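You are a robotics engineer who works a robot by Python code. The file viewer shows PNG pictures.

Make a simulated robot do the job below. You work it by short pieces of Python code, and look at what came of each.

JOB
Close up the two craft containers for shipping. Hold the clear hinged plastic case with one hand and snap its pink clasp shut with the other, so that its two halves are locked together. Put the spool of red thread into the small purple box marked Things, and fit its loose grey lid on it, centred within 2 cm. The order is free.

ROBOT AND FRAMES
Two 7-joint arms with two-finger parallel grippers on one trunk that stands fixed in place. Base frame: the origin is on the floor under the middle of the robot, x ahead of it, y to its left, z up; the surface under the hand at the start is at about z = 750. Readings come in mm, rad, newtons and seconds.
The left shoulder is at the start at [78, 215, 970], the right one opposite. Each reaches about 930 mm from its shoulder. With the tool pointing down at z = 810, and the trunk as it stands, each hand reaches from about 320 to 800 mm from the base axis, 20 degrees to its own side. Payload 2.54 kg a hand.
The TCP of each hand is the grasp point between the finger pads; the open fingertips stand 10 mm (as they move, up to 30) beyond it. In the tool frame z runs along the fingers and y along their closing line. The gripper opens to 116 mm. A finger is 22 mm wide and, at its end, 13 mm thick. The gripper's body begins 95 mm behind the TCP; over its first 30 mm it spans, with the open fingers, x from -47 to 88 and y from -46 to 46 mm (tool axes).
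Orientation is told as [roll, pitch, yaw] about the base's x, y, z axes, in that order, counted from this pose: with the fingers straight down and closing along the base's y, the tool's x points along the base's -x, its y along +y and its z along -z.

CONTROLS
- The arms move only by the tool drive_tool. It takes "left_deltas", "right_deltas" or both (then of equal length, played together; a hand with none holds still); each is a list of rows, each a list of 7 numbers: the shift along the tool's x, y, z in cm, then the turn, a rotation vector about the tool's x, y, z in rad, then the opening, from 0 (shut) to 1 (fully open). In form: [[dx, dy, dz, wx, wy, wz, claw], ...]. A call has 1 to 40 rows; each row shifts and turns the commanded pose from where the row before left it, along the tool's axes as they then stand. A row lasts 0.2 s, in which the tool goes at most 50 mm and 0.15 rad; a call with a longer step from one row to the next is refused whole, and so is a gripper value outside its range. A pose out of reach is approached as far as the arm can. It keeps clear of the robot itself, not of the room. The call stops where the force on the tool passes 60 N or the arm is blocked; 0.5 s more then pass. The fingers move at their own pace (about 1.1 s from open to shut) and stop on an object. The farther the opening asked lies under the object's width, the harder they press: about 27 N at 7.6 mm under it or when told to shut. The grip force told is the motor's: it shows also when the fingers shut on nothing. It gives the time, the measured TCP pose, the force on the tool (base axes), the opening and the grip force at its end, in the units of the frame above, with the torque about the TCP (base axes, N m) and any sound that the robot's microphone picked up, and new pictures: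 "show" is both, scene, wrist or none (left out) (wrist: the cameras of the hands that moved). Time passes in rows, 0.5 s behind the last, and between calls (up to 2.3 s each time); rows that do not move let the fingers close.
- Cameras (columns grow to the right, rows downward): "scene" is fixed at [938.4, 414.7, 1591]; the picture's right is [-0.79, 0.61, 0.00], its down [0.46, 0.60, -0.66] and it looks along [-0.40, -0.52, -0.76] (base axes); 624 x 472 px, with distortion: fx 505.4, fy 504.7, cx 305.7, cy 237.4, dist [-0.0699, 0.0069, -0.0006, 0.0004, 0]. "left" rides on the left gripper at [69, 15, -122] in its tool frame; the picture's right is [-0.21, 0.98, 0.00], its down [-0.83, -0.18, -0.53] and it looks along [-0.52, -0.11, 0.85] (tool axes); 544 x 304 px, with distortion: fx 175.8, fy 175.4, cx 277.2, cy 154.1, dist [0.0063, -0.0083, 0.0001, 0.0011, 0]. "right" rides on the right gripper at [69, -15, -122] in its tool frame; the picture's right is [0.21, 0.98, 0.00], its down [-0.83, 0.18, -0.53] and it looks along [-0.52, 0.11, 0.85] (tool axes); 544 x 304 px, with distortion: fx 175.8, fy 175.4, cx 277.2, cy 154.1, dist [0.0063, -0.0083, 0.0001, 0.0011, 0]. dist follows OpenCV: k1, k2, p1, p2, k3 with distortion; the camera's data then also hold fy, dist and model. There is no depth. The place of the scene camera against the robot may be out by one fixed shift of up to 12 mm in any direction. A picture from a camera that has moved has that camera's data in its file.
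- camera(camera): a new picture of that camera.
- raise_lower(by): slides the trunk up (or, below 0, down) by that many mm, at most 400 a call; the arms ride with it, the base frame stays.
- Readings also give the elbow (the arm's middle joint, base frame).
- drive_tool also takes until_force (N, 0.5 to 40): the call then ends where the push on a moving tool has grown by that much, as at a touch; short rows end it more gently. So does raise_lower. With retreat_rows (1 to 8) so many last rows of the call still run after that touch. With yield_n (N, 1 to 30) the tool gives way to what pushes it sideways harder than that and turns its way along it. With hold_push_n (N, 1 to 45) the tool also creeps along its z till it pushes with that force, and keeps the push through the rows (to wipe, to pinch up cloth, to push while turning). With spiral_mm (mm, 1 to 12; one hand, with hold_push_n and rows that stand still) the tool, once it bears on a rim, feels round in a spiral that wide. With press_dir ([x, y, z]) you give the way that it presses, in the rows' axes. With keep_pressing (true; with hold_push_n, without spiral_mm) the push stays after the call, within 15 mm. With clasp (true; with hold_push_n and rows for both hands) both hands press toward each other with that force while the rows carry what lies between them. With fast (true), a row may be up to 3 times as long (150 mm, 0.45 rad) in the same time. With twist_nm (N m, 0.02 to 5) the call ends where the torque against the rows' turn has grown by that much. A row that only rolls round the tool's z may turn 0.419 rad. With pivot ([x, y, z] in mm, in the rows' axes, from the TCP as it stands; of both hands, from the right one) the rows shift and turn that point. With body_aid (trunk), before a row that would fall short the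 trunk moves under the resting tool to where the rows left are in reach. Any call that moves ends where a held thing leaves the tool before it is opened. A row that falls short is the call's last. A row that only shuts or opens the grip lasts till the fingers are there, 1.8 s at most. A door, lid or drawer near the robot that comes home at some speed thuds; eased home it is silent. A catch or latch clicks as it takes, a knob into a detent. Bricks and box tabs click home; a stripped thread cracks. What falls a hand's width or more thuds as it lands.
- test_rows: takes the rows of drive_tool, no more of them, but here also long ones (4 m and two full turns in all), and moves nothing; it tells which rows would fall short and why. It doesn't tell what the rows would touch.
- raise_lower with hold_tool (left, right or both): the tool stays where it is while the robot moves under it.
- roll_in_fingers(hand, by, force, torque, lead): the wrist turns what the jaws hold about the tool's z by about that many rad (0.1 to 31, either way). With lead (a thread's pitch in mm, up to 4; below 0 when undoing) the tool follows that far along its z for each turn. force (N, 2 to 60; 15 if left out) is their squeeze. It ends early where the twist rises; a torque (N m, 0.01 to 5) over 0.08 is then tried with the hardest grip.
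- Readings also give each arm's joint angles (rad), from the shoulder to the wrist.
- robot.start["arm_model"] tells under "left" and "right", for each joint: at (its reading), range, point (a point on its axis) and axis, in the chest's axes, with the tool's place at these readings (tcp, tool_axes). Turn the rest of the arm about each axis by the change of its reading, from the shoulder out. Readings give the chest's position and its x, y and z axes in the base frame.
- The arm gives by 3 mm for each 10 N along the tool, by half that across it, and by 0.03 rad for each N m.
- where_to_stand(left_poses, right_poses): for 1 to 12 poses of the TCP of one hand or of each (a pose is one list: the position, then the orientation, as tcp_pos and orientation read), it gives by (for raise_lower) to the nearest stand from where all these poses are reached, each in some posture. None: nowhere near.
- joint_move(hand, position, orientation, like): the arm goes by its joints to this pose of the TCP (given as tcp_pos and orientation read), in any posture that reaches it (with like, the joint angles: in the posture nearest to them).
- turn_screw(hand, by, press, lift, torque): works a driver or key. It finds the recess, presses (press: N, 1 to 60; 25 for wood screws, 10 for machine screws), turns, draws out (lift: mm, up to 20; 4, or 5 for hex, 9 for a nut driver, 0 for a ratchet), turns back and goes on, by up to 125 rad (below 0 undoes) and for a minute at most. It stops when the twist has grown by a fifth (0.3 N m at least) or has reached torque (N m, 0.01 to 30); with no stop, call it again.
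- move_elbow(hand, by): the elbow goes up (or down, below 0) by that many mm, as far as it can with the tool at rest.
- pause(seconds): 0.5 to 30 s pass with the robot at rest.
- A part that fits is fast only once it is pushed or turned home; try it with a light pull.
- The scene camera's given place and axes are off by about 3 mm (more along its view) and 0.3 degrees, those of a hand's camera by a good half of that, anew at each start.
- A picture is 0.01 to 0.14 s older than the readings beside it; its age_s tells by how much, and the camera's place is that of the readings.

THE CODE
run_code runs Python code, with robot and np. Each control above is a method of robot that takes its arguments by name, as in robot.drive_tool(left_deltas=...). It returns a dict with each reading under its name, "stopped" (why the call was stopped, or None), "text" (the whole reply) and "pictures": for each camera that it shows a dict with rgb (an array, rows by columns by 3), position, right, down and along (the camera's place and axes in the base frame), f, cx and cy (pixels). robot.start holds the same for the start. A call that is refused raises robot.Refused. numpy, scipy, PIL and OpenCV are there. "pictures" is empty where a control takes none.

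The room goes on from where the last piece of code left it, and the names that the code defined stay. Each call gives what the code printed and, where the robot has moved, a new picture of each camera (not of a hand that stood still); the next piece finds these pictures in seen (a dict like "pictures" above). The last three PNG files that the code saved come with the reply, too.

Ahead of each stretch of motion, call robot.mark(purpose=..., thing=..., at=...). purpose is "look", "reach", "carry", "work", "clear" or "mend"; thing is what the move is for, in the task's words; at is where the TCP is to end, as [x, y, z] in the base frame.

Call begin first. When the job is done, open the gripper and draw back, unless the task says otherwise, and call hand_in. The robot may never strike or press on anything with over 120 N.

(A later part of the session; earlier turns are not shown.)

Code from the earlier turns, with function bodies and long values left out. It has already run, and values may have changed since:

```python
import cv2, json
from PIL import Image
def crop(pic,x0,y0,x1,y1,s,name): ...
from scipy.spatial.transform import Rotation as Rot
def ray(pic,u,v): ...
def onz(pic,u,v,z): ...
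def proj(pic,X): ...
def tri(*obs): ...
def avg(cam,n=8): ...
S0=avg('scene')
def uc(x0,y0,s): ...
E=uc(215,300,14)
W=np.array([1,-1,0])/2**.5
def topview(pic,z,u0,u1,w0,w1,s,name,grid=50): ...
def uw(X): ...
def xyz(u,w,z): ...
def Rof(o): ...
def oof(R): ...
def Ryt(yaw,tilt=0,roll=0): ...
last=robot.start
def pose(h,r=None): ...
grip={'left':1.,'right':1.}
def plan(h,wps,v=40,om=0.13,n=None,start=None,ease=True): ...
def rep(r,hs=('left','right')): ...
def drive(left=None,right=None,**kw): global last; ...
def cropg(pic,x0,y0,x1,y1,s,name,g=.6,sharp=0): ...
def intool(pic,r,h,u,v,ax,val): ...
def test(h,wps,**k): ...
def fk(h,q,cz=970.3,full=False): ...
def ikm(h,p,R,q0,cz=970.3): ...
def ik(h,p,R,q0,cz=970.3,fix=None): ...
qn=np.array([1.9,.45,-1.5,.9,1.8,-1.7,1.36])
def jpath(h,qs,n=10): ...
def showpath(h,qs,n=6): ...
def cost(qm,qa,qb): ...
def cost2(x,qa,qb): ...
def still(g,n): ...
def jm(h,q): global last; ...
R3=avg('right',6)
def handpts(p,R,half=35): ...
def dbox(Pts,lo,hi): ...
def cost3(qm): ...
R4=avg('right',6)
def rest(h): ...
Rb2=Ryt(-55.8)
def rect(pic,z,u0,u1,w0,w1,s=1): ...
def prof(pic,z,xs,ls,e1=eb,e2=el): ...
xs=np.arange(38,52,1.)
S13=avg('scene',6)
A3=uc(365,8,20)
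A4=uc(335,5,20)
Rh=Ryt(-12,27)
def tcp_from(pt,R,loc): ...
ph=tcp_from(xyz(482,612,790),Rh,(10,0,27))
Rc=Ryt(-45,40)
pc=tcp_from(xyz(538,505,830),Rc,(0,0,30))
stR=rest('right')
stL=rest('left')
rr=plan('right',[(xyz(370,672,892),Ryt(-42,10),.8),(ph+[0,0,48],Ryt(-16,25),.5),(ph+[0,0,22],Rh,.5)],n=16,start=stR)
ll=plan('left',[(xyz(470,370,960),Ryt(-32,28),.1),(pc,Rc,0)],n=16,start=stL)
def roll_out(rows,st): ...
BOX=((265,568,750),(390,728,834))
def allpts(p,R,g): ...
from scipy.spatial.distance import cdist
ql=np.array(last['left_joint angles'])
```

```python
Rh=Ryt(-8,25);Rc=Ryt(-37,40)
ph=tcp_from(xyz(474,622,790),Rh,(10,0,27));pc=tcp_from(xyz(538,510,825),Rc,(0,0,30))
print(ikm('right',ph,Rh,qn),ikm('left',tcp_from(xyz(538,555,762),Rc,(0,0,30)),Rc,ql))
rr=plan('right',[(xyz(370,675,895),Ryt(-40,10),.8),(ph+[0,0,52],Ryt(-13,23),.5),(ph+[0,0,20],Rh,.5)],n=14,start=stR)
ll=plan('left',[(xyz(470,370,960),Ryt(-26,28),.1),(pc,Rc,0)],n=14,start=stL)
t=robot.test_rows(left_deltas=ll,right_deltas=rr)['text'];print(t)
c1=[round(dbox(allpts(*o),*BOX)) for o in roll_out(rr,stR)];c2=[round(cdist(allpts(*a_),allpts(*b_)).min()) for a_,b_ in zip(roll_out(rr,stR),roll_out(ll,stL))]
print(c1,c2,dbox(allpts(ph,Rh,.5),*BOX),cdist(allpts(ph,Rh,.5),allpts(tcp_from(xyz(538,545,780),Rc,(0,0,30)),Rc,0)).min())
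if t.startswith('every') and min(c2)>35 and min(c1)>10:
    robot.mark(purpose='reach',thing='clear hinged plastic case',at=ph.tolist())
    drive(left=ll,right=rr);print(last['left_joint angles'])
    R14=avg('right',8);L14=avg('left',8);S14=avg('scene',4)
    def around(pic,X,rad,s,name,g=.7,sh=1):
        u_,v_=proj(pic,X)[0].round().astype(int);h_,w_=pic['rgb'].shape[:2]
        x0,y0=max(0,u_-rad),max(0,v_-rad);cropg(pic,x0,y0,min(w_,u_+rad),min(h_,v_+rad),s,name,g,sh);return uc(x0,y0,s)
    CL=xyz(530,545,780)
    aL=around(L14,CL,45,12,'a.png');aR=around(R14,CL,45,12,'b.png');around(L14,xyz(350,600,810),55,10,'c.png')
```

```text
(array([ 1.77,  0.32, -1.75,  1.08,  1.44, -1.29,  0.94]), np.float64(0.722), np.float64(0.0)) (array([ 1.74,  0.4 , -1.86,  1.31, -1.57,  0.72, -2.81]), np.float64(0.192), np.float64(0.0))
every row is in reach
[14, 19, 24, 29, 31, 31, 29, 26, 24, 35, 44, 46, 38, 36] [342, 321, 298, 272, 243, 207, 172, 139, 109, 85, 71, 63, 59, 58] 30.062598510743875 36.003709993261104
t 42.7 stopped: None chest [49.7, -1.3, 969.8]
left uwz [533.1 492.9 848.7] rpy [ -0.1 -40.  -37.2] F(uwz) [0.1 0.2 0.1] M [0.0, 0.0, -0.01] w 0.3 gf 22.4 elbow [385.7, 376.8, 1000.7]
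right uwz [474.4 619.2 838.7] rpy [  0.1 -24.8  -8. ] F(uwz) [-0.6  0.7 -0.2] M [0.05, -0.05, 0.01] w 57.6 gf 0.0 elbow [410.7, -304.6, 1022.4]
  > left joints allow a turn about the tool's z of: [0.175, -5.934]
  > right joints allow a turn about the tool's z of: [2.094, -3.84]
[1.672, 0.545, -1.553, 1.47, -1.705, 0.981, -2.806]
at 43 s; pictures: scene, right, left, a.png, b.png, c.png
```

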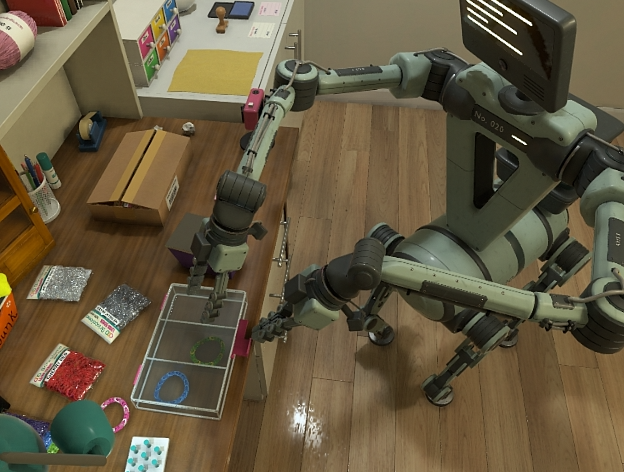

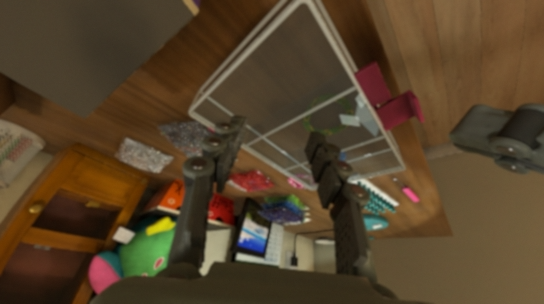

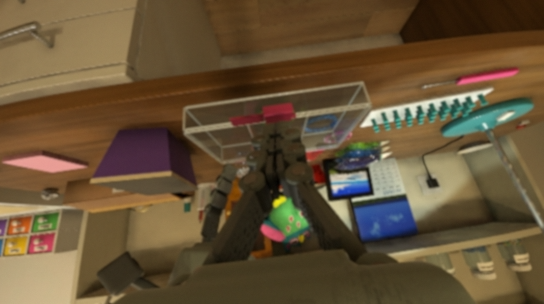

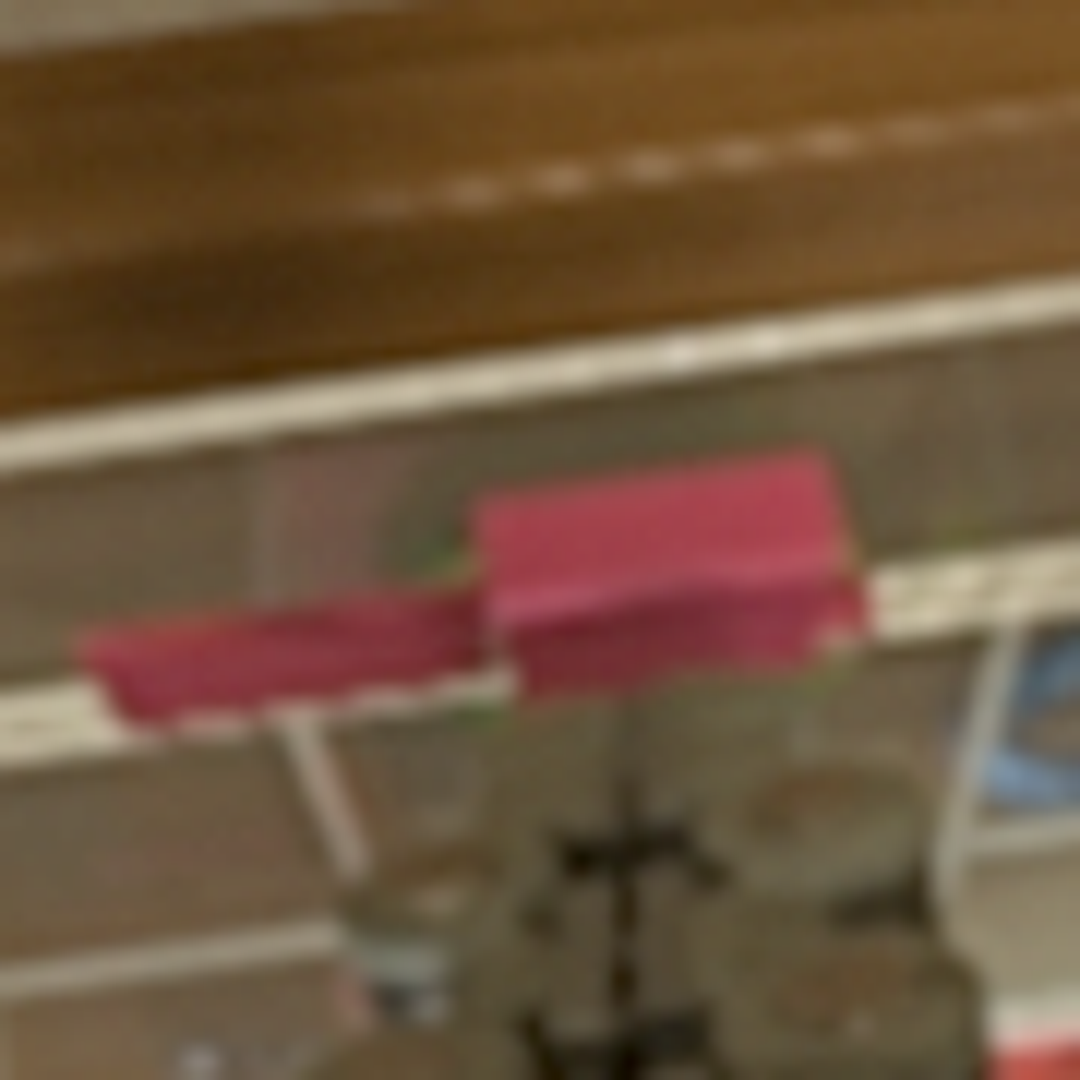

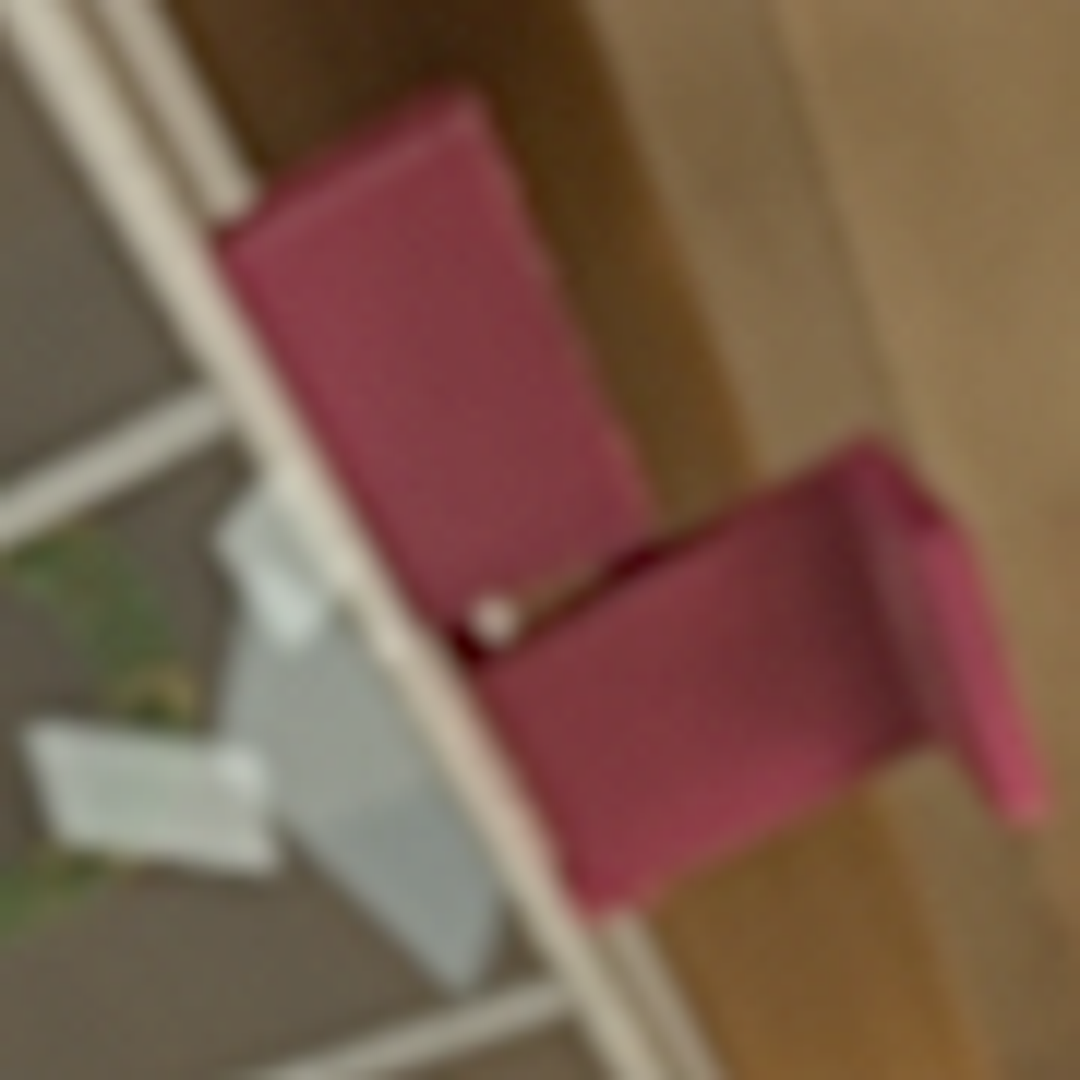

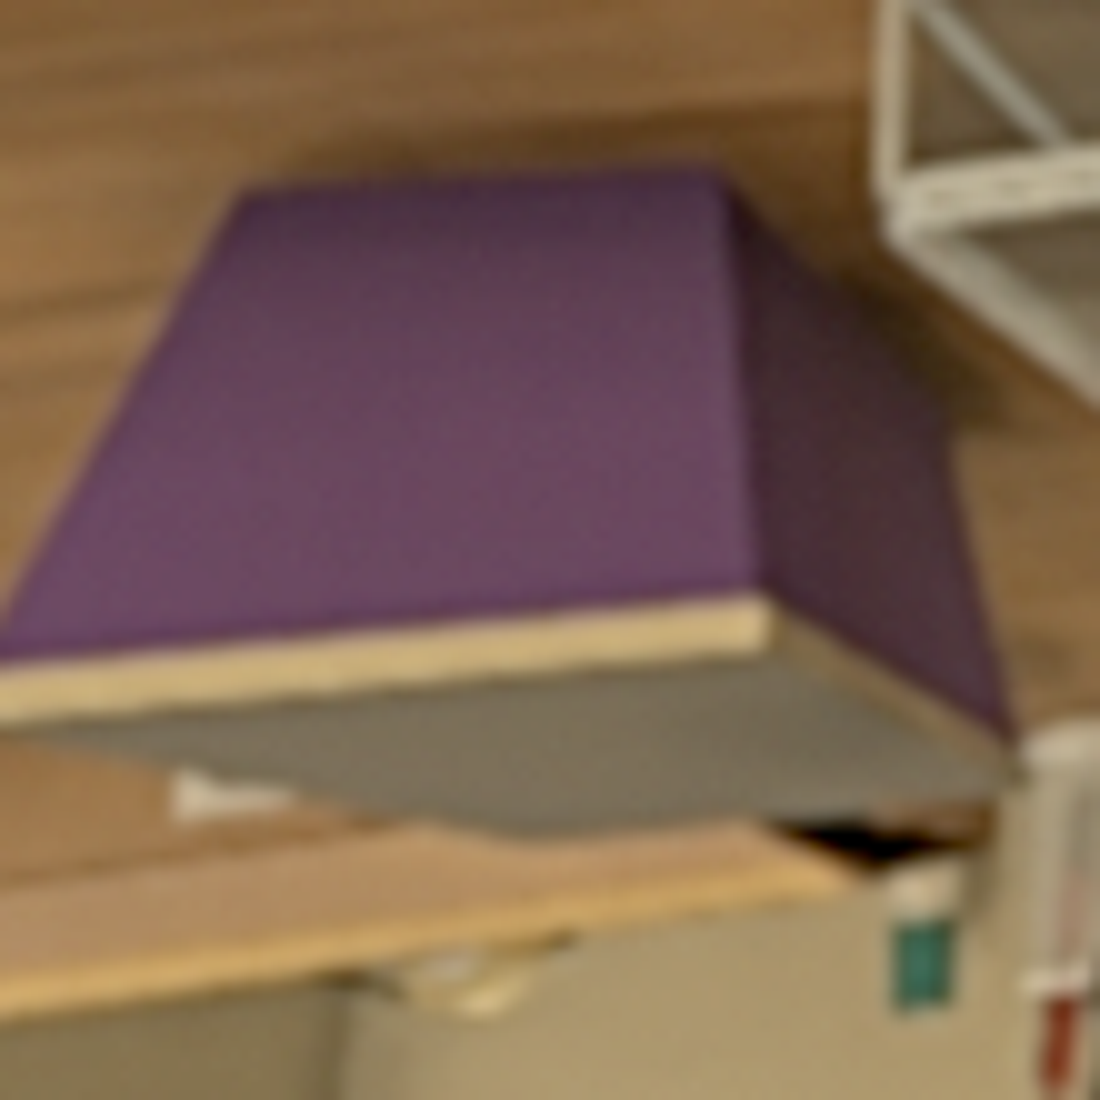

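```python
pts={'tab out R':((463,280),(482,115),(85,660)),'tab in R':((350,270),(235,265),(125,725)),'lip top R':((503,532),(945,530),(492,620)),'lip top L':((452,757),(1030,820),(848,565)),
'flap in L':((245,742),(592,922),(815,662)),'flap in R':((295,528),(470,685),(520,700)),'flap out R low':(None,(875,432),(472,500)),'flap out L low':((438,790),None,(825,450)),'catch':((240,805),None,(868,605))}
for k,(s_,r_,l_) in pts.items():
    o=[(S0,*E(*s_))] if s_ else []
    o2=([(R14,*aR(*r_))] if r_ else [])+[(L14,*aL(*l_))]
    X,e=tri(*o,*o2);print(k,uw(X).round(1),e, uw(tri(*o2)[0]).round(1) if r_ else '')
def onw(pic,u,v,w): o,d=ray(pic,u,v);return o+d*(w-o@W)/(d@W)
print('case front top',uw(onw(L14,*aL(950,635),558)),'base top',uw(onw(L14,*aL(950,560),558)),'bottom',uw(onw(L14,*aL(950,295),558)),'desk edge',uw(onz(L14,*aL(650,168),751)))
print('front R14',uw(onz(R14,*aR(400,620),790)))
stL=rest('left');stR=rest('right');print(uw(stL[0]),uw(stR[0]))
aF=around(R14,xyz(538,505,828),50,11,'a.png',.6);around(S14,xyz(538,520,810),35,15,'b.png')
im=np.array(Image.open('a.png'));u0,v0=aF(0,0)
for x_ in (-11,11):
    for y_ in (-13,13):
        q_=proj(R14,stL[0]+stL[1]@[x_,y_,30])[0];cv2.circle(im,(int((q_[0]-u0)*11),int((q_[1]-v0)*11)),4,(255,0,0),-1)
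Image.fromarray(im).save('a.png')
```

```text
tab out R [483.5 538.1 791.7] [2.1, 0.6, 2.0] [484.9 538.  790.3]
tab in R [483.8 552.9 791.4] [2.3, 1.0, 2.2] [485.2 552.7 789.9]
lip top R [523.5 524.4 800.6] [1.0, 0.2, 1.0] [524.3 524.5 799.9]
lip top L [555.5 524.4 800.6] [1.1, 0.6, 1.2] [556.6 524.7 799.7]
flap in L [554.7 551.7 795.7] [1.4, 1.5, 1.9] [556.2 552.4 794.5]
flap in R [524.2 551.7 795.1] [1.7, 0.9, 1.9] [525.6 552.1 793.8]
flap out R low [524.5 524.9 787.8] [0.9, 0.9] [524.5 524.9 787.8]
flap out L low [554.7 526.8 787.5] [2.3, 2.3] 
catch [560.4 551.  789.6] [1.6, 1.6] 
case front top [570.899 558.    789.271] base top [572.543 558.    780.338] bottom [578.691 558.    746.899] desk edge [545.204 527.338 751.   ]
front R14 [521.255 554.857 790.   ]
[533.734 492.786 848.877] [475.358 619.119 838.528]
at 43 s; pictures: b.png, a.png
```

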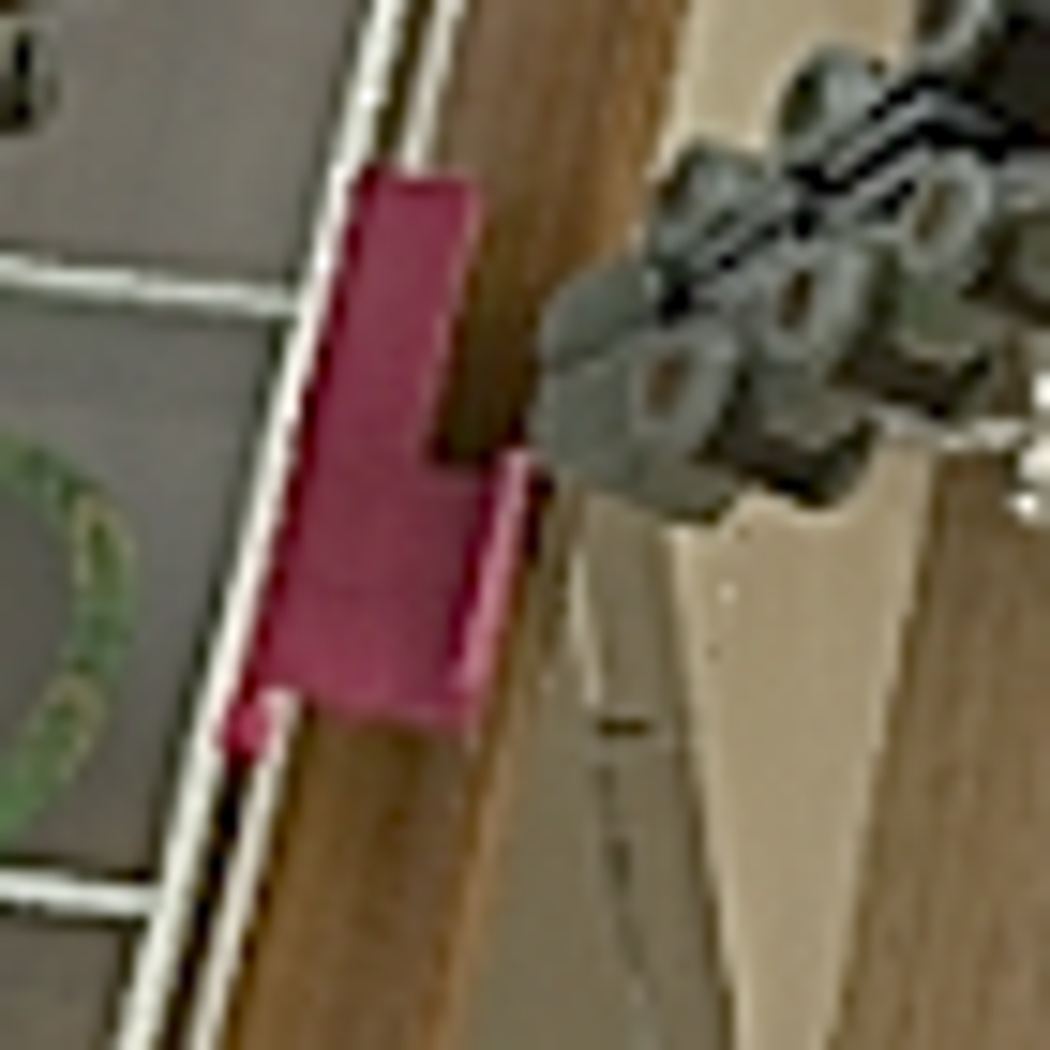

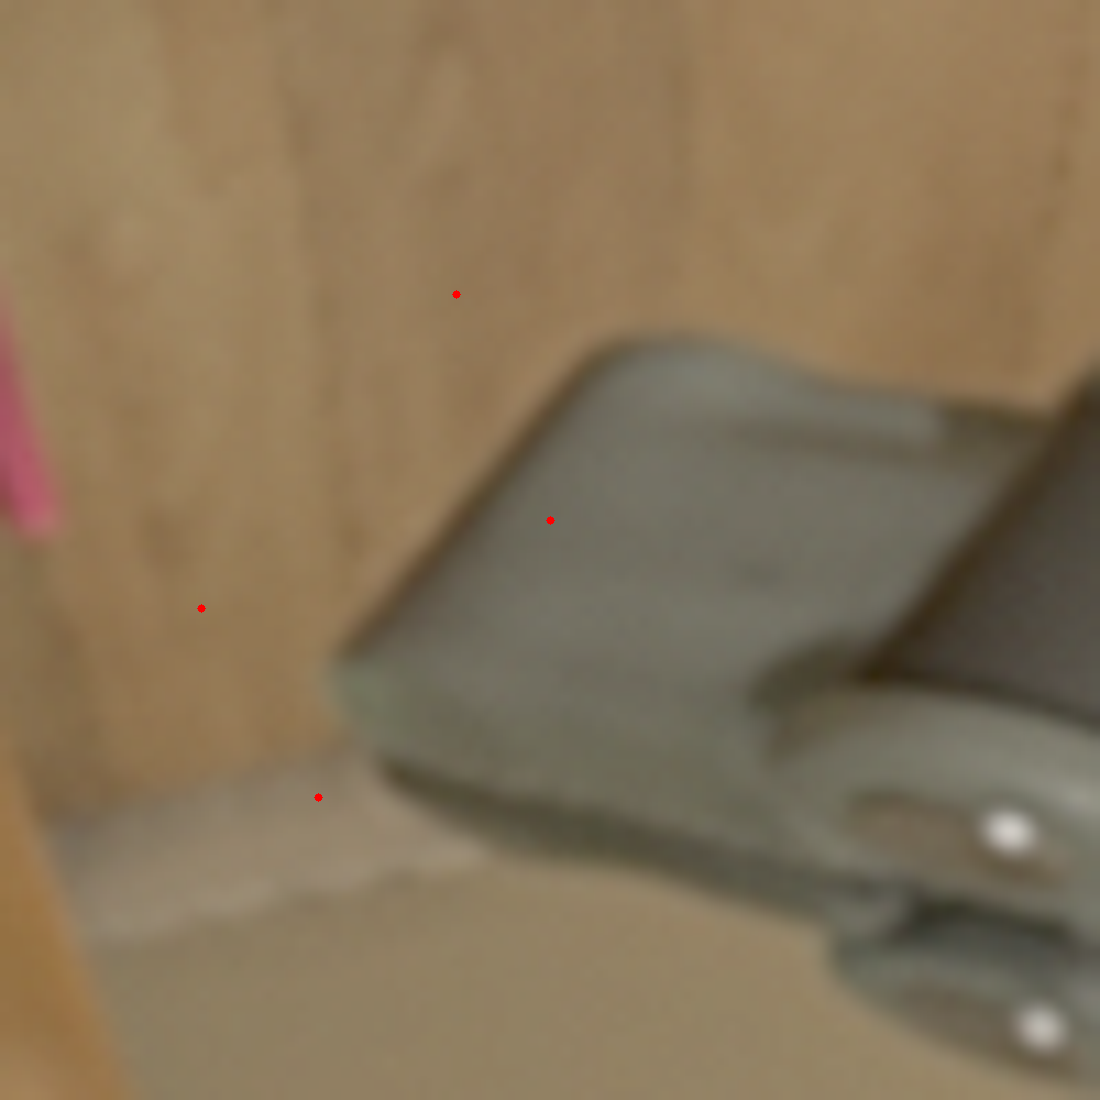

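```python
TIP=(0,0,24.5)
def ltip(u,w,z): return tcp_from(xyz(u,w,z),Rc,TIP)
rr=plan('right',[(stR[0]-[0,0,18],Rh,.5)],n=3,start=stR)
ll=plan('left',[(ltip(546,526,809),Rc,0)],n=3,start=stL)
print(robot.test_rows(left_deltas=ll,right_deltas=rr)['text'])
drive(left=ll,right=rr)
robot.mark(purpose='work',thing='clear hinged plastic case',at=(stR[0]-[0,0,23]).tolist())
drive(right=still(.5,4),hold_push_n=18,press_dir=(Rh.T@[0,0,-1]).tolist(),keep_pressing=True)
R15=avg('right',6);L15=avg('left',6);S15=avg('scene',4)
aL=around(L15,CL,50,10,'a.png');aR=around(R15,CL,60,9,'b.png');around(S15,xyz(510,570,800),60,9,'c.png')
```

```text
every row is in reach
t 43.7 stopped: None chest [49.6, -1.3, 969.9]
left uwz [543.6 510.7 826.8] rpy [ -0.1 -40.  -37.2] F(uwz) [-0.2  0.8 -0.3] M [0.05, -0.01, 0.01] w 0.3 gf 22.8 elbow [394.7, 364.4, 989.3]
right uwz [476.2 618.9 820.8] rpy [  0.2 -24.8  -8.1] F(uwz) [ 0.6  1.3 -0.7] M [0.01, -0.01, 0.06] w 57.6 gf 0.1 elbow [411.5, -304.3, 1014.5]
  > left joints allow a turn about the tool's z of: [0.175, -5.934]
  > right joints allow a turn about the tool's z of: [2.094, -3.84]
t 44.6 stopped: None chest [46.3, -0.2, 969.5]
right uwz [476.  618.6 819.9] rpy [  0.1 -25.7  -8.3] F(uwz) [-1.5  0.2 17.3] M [-0.15, -0.01, -0.03] w 58.5 gf 2.8 elbow [414.5, -307.0, 1013.4]
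  > right joints allow a turn about the tool's z of: [2.094, -3.84]
at 45 s; pictures: scene, right, left, a.png, b.png, c.png
```

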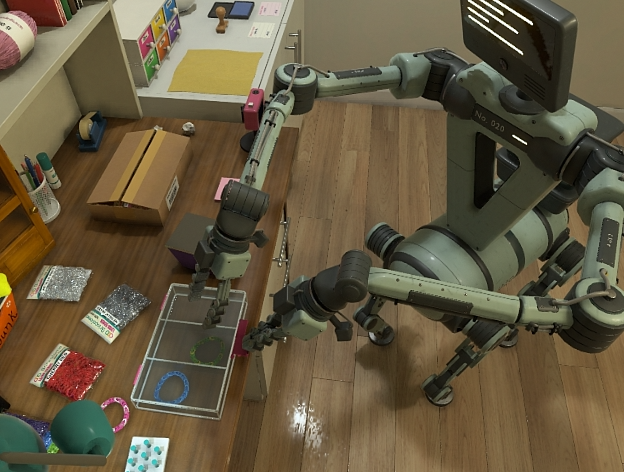

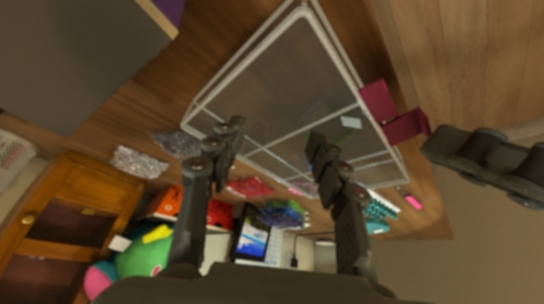

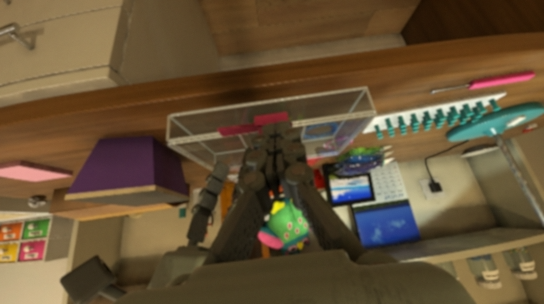

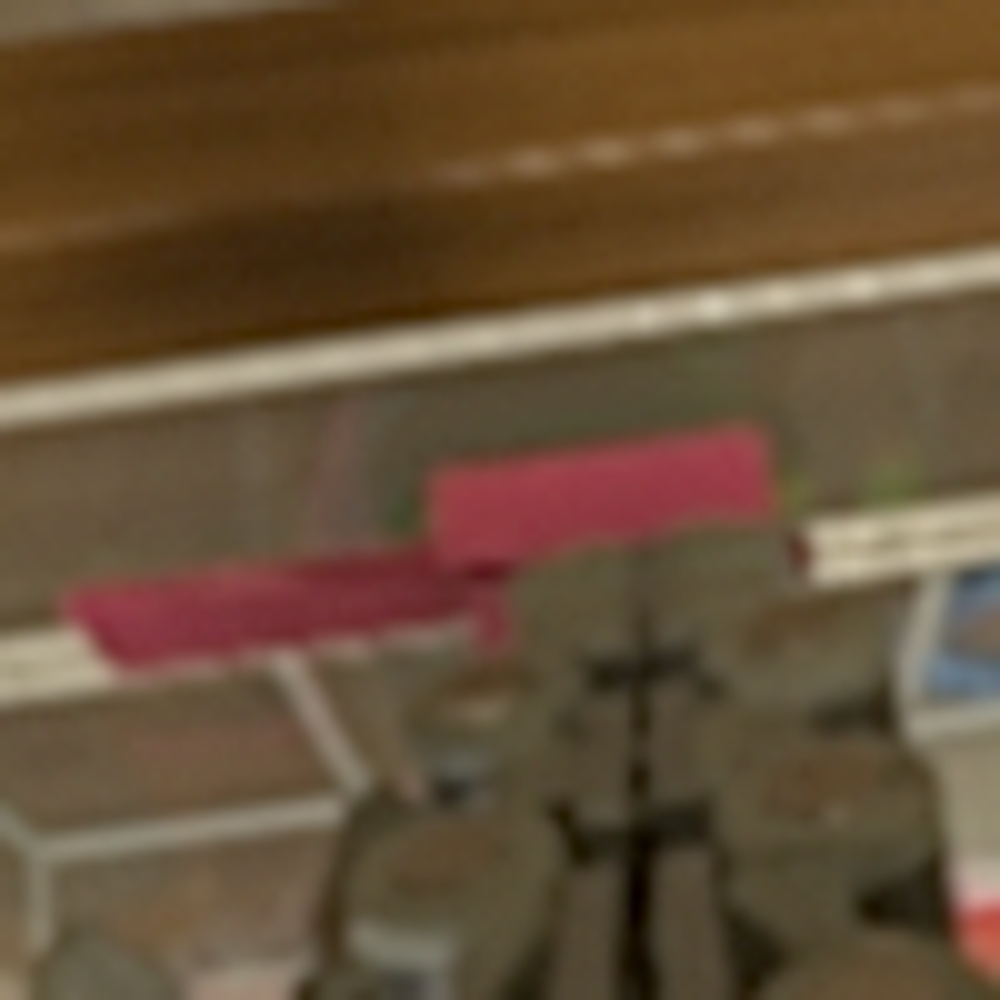

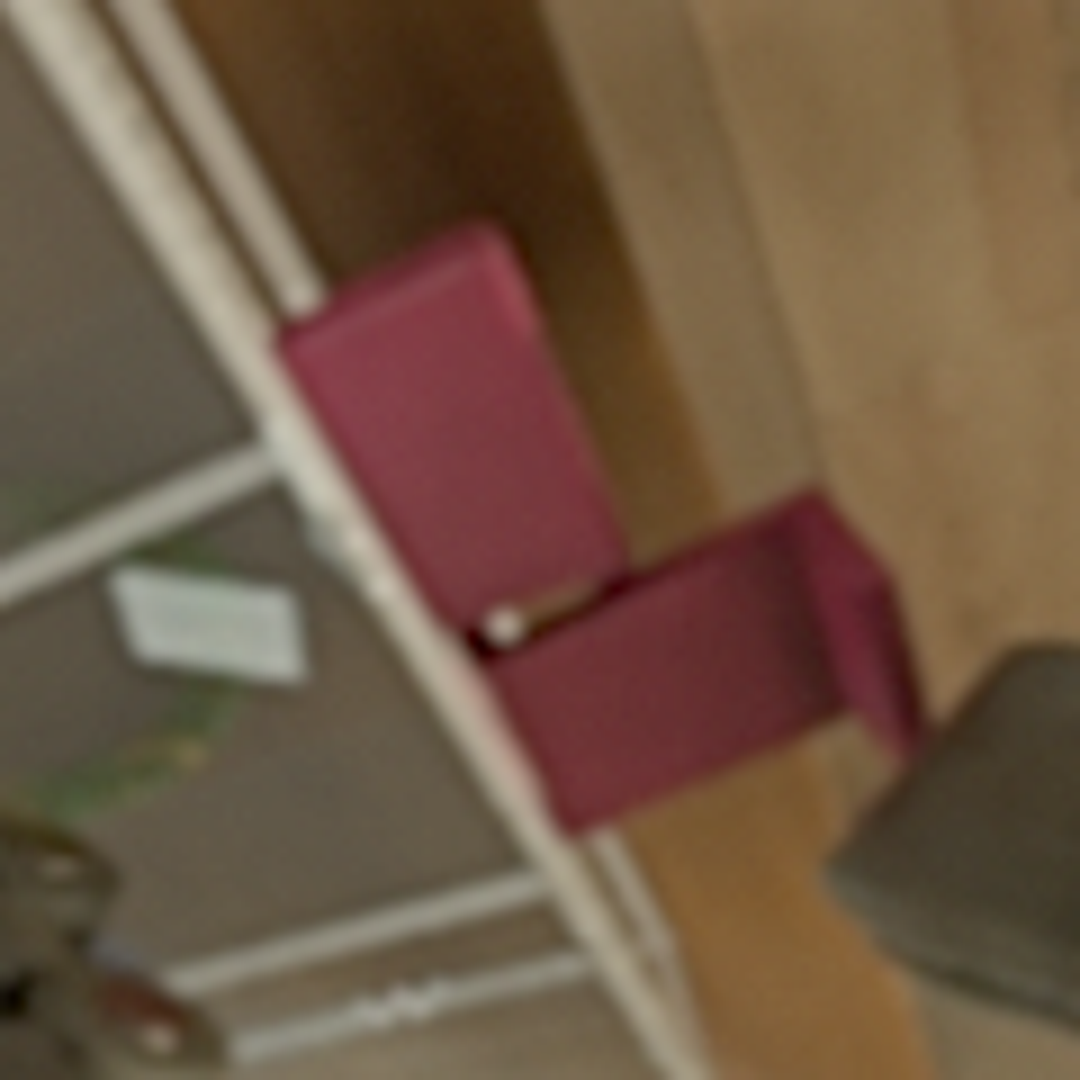

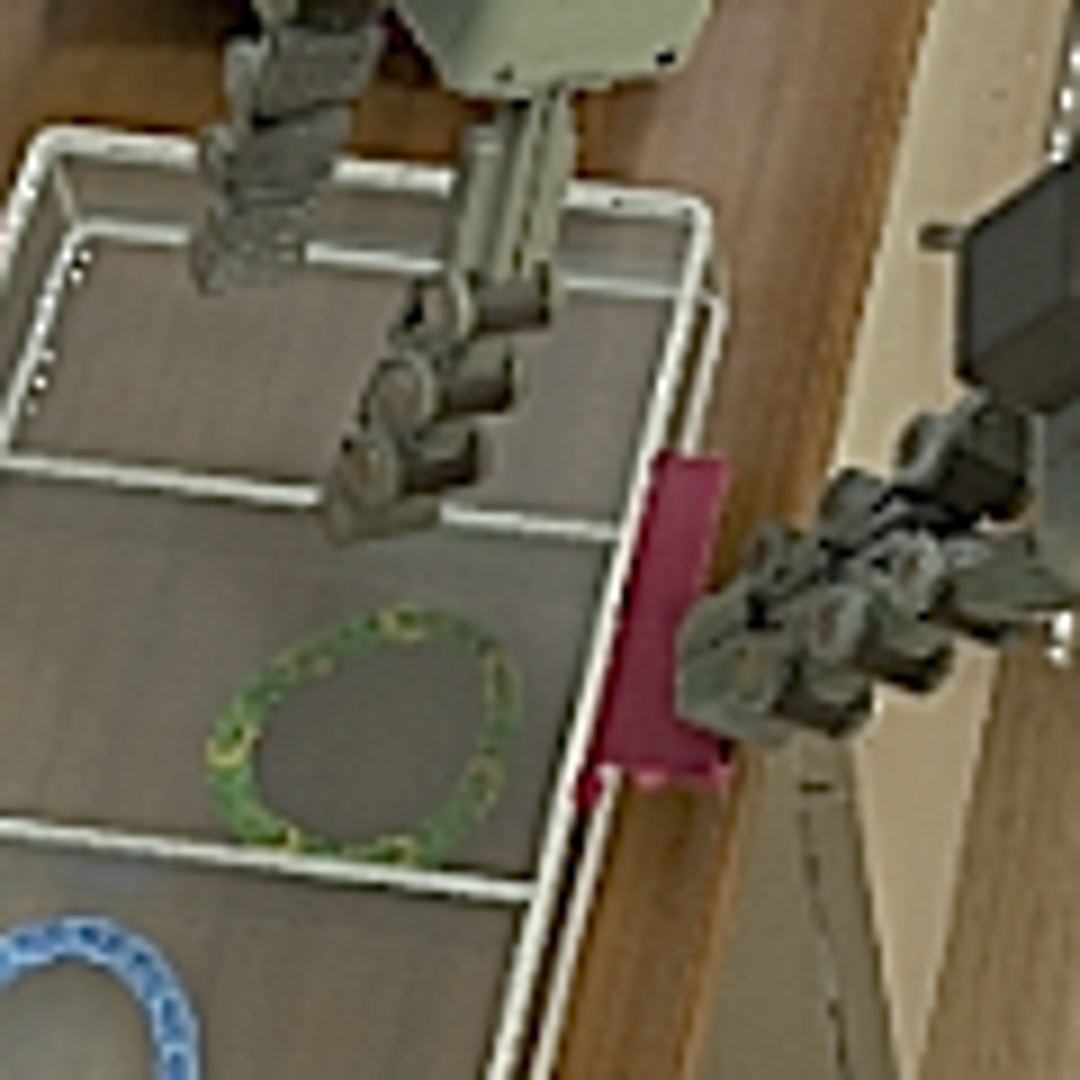

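```python
stL=rest('left');print(uw(stL[0]+stL[1]@TIP))
robot.mark(purpose='work',thing='pink clasp',at=ltip(546,540,768).tolist())
ll=plan('left',[(ltip(546,523,801),Rc,0),(ltip(546,522.5,792),Rc,0),(ltip(546,525,782),Rc,0),(ltip(546,531,773),Rc,0)],n=10,ease=False,start=stL)
drive(left=ll,until_force=7);rep(last,['right'])
stL=rest('left');print(uw(stL[0]+stL[1]@TIP))
R16=avg('right',6);L16=avg('left',6);S16=avg('scene',4)
aL=around(L16,CL,50,10,'a.png');aR=around(R16,CL,60,9,'b.png');around(S16,xyz(535,550,780),35,14,'c.png')
```

```text
[545.121 525.421 809.298]
t 47.8 stopped: None chest [47.1, -0.1, 968.2]
left uwz [544.  514.7 791.1] rpy [  0.  -40.1 -37.2] F(uwz) [ 0.7 -0.1  0.1] M [0.05, -0.01, 0.03] w 0.3 gf 22.9 elbow [395.0, 361.0, 974.2]
  > left joints allow a turn about the tool's z of: [0.175, -6.283]
t 47.8 stopped: None chest [47.1, -0.1, 968.2]
right uwz [476.  618.6 819.7] rpy [ -0.1 -25.8  -8.1] F(uwz) [-1.4  0.7 17.3] M [-0.13, -0.04, -0.05] w 59.0 gf 4.0 elbow [413.2, -305.8, 1012.2]
  > left joints allow a turn about the tool's z of: [0.175, -6.283]
[546.321 531.212 772.336]
at 48 s; pictures: scene, left, a.png, b.png, c.png
```

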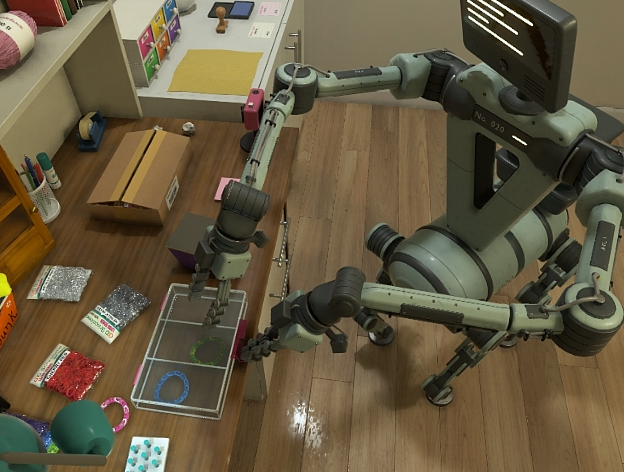

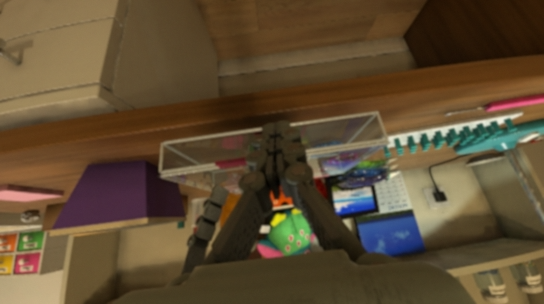

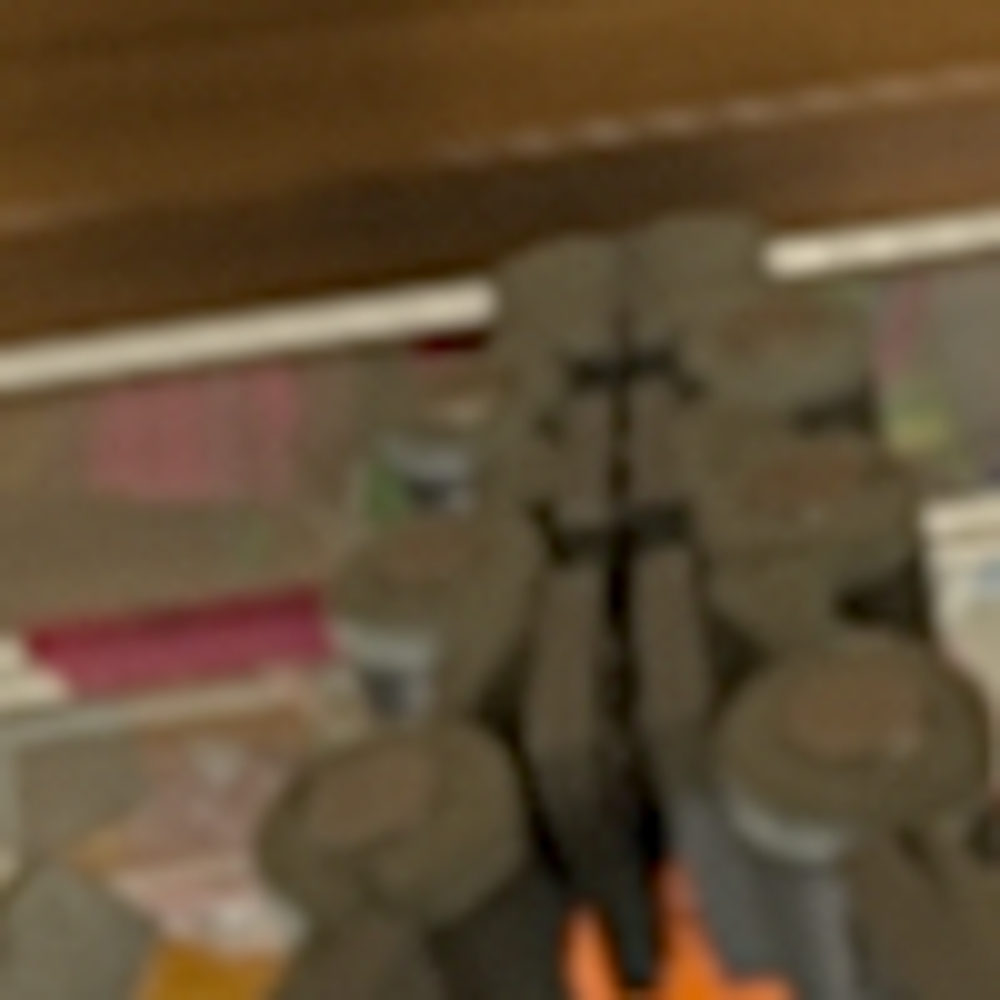

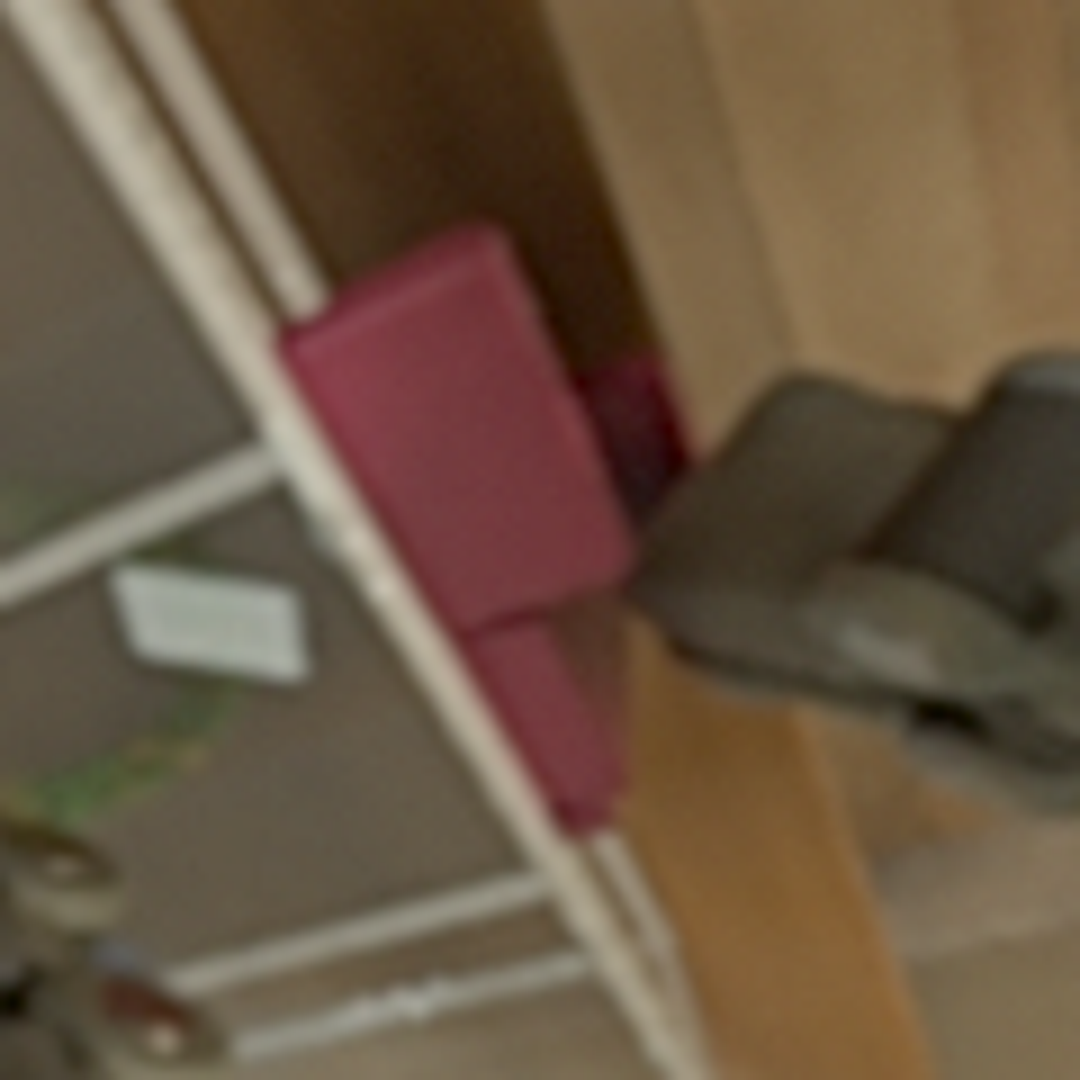

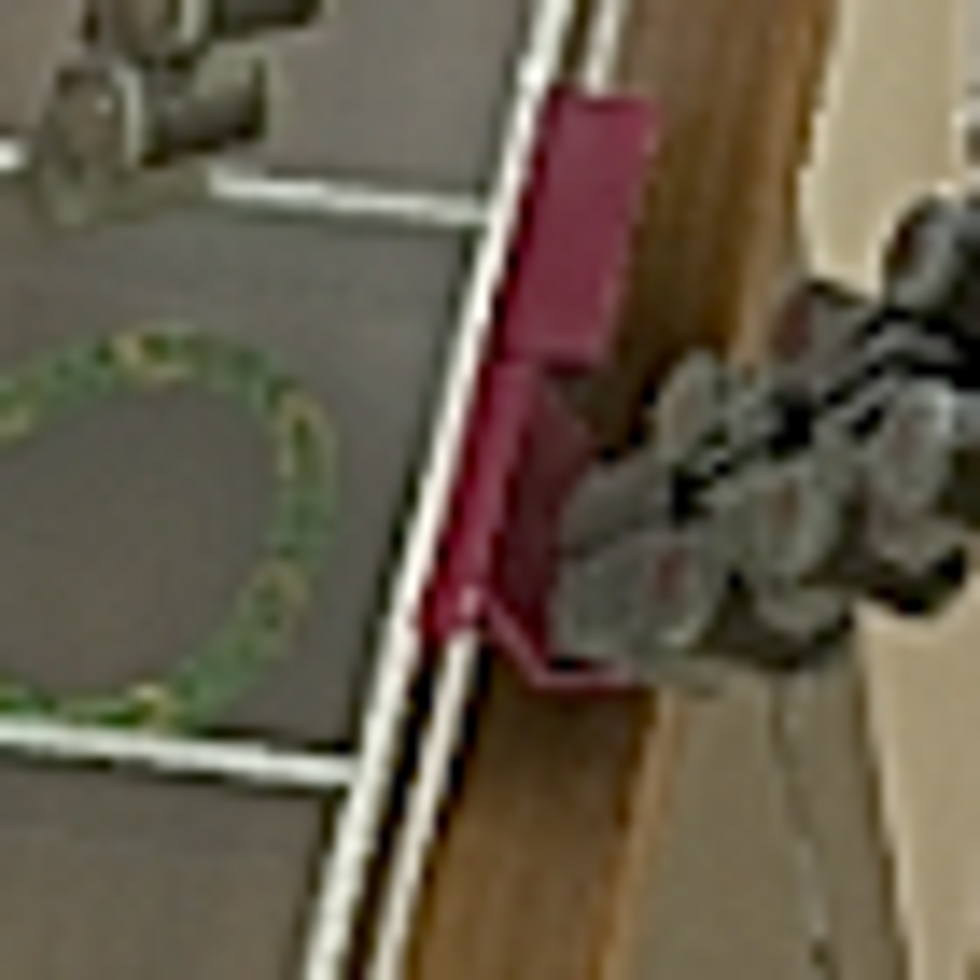

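```python
ll=plan('left',[(ltip(546,537,770),Rc,0),(ltip(546,548,770),Rc,0)],n=9,ease=False,start=stL)
drive(left=ll,until_force=13);rep(last,['right'])
stL=rest('left');print(uw(stL[0]+stL[1]@TIP))
R17=avg('right',6);L17=avg('left',6);S17=avg('scene',4)
aL=around(L17,CL,50,10,'a.png');aR=around(R17,CL,60,9,'b.png');aS=around(S17,xyz(535,550,780),35,14,'c.png')
```

```text
t 50.0 stopped: None chest [46.8, 0.2, 968.2]
left uwz [543.8 526.9 789.8] rpy [ -0.5 -39.4 -36.8] F(uwz) [ 1.3 -9.9  2.6] M [0.03, 0.04, -0.02] w 0.3 gf 20.9 elbow [401.8, 345.7, 975.4]
  > left joints allow a turn about the tool's z of: [0.0, -6.283]
  > heard: click
t 50.0 stopped: None chest [46.8, 0.2, 968.2]
right uwz [475.5 620.7 818.4] rpy [ -0.3 -26.2  -8.3] F(uwz) [-0.1  5.7 17. ] M [-0.35, -0.11, -0.13] w 58.9 gf 3.5 elbow [413.2, -305.8, 1012.2]
  > left joints allow a turn about the tool's z of: [0.0, -6.283]
  > heard: click
[547.549 542.961 771.459]
at 50 s; pictures: scene, left, a.png, b.png, c.png
```

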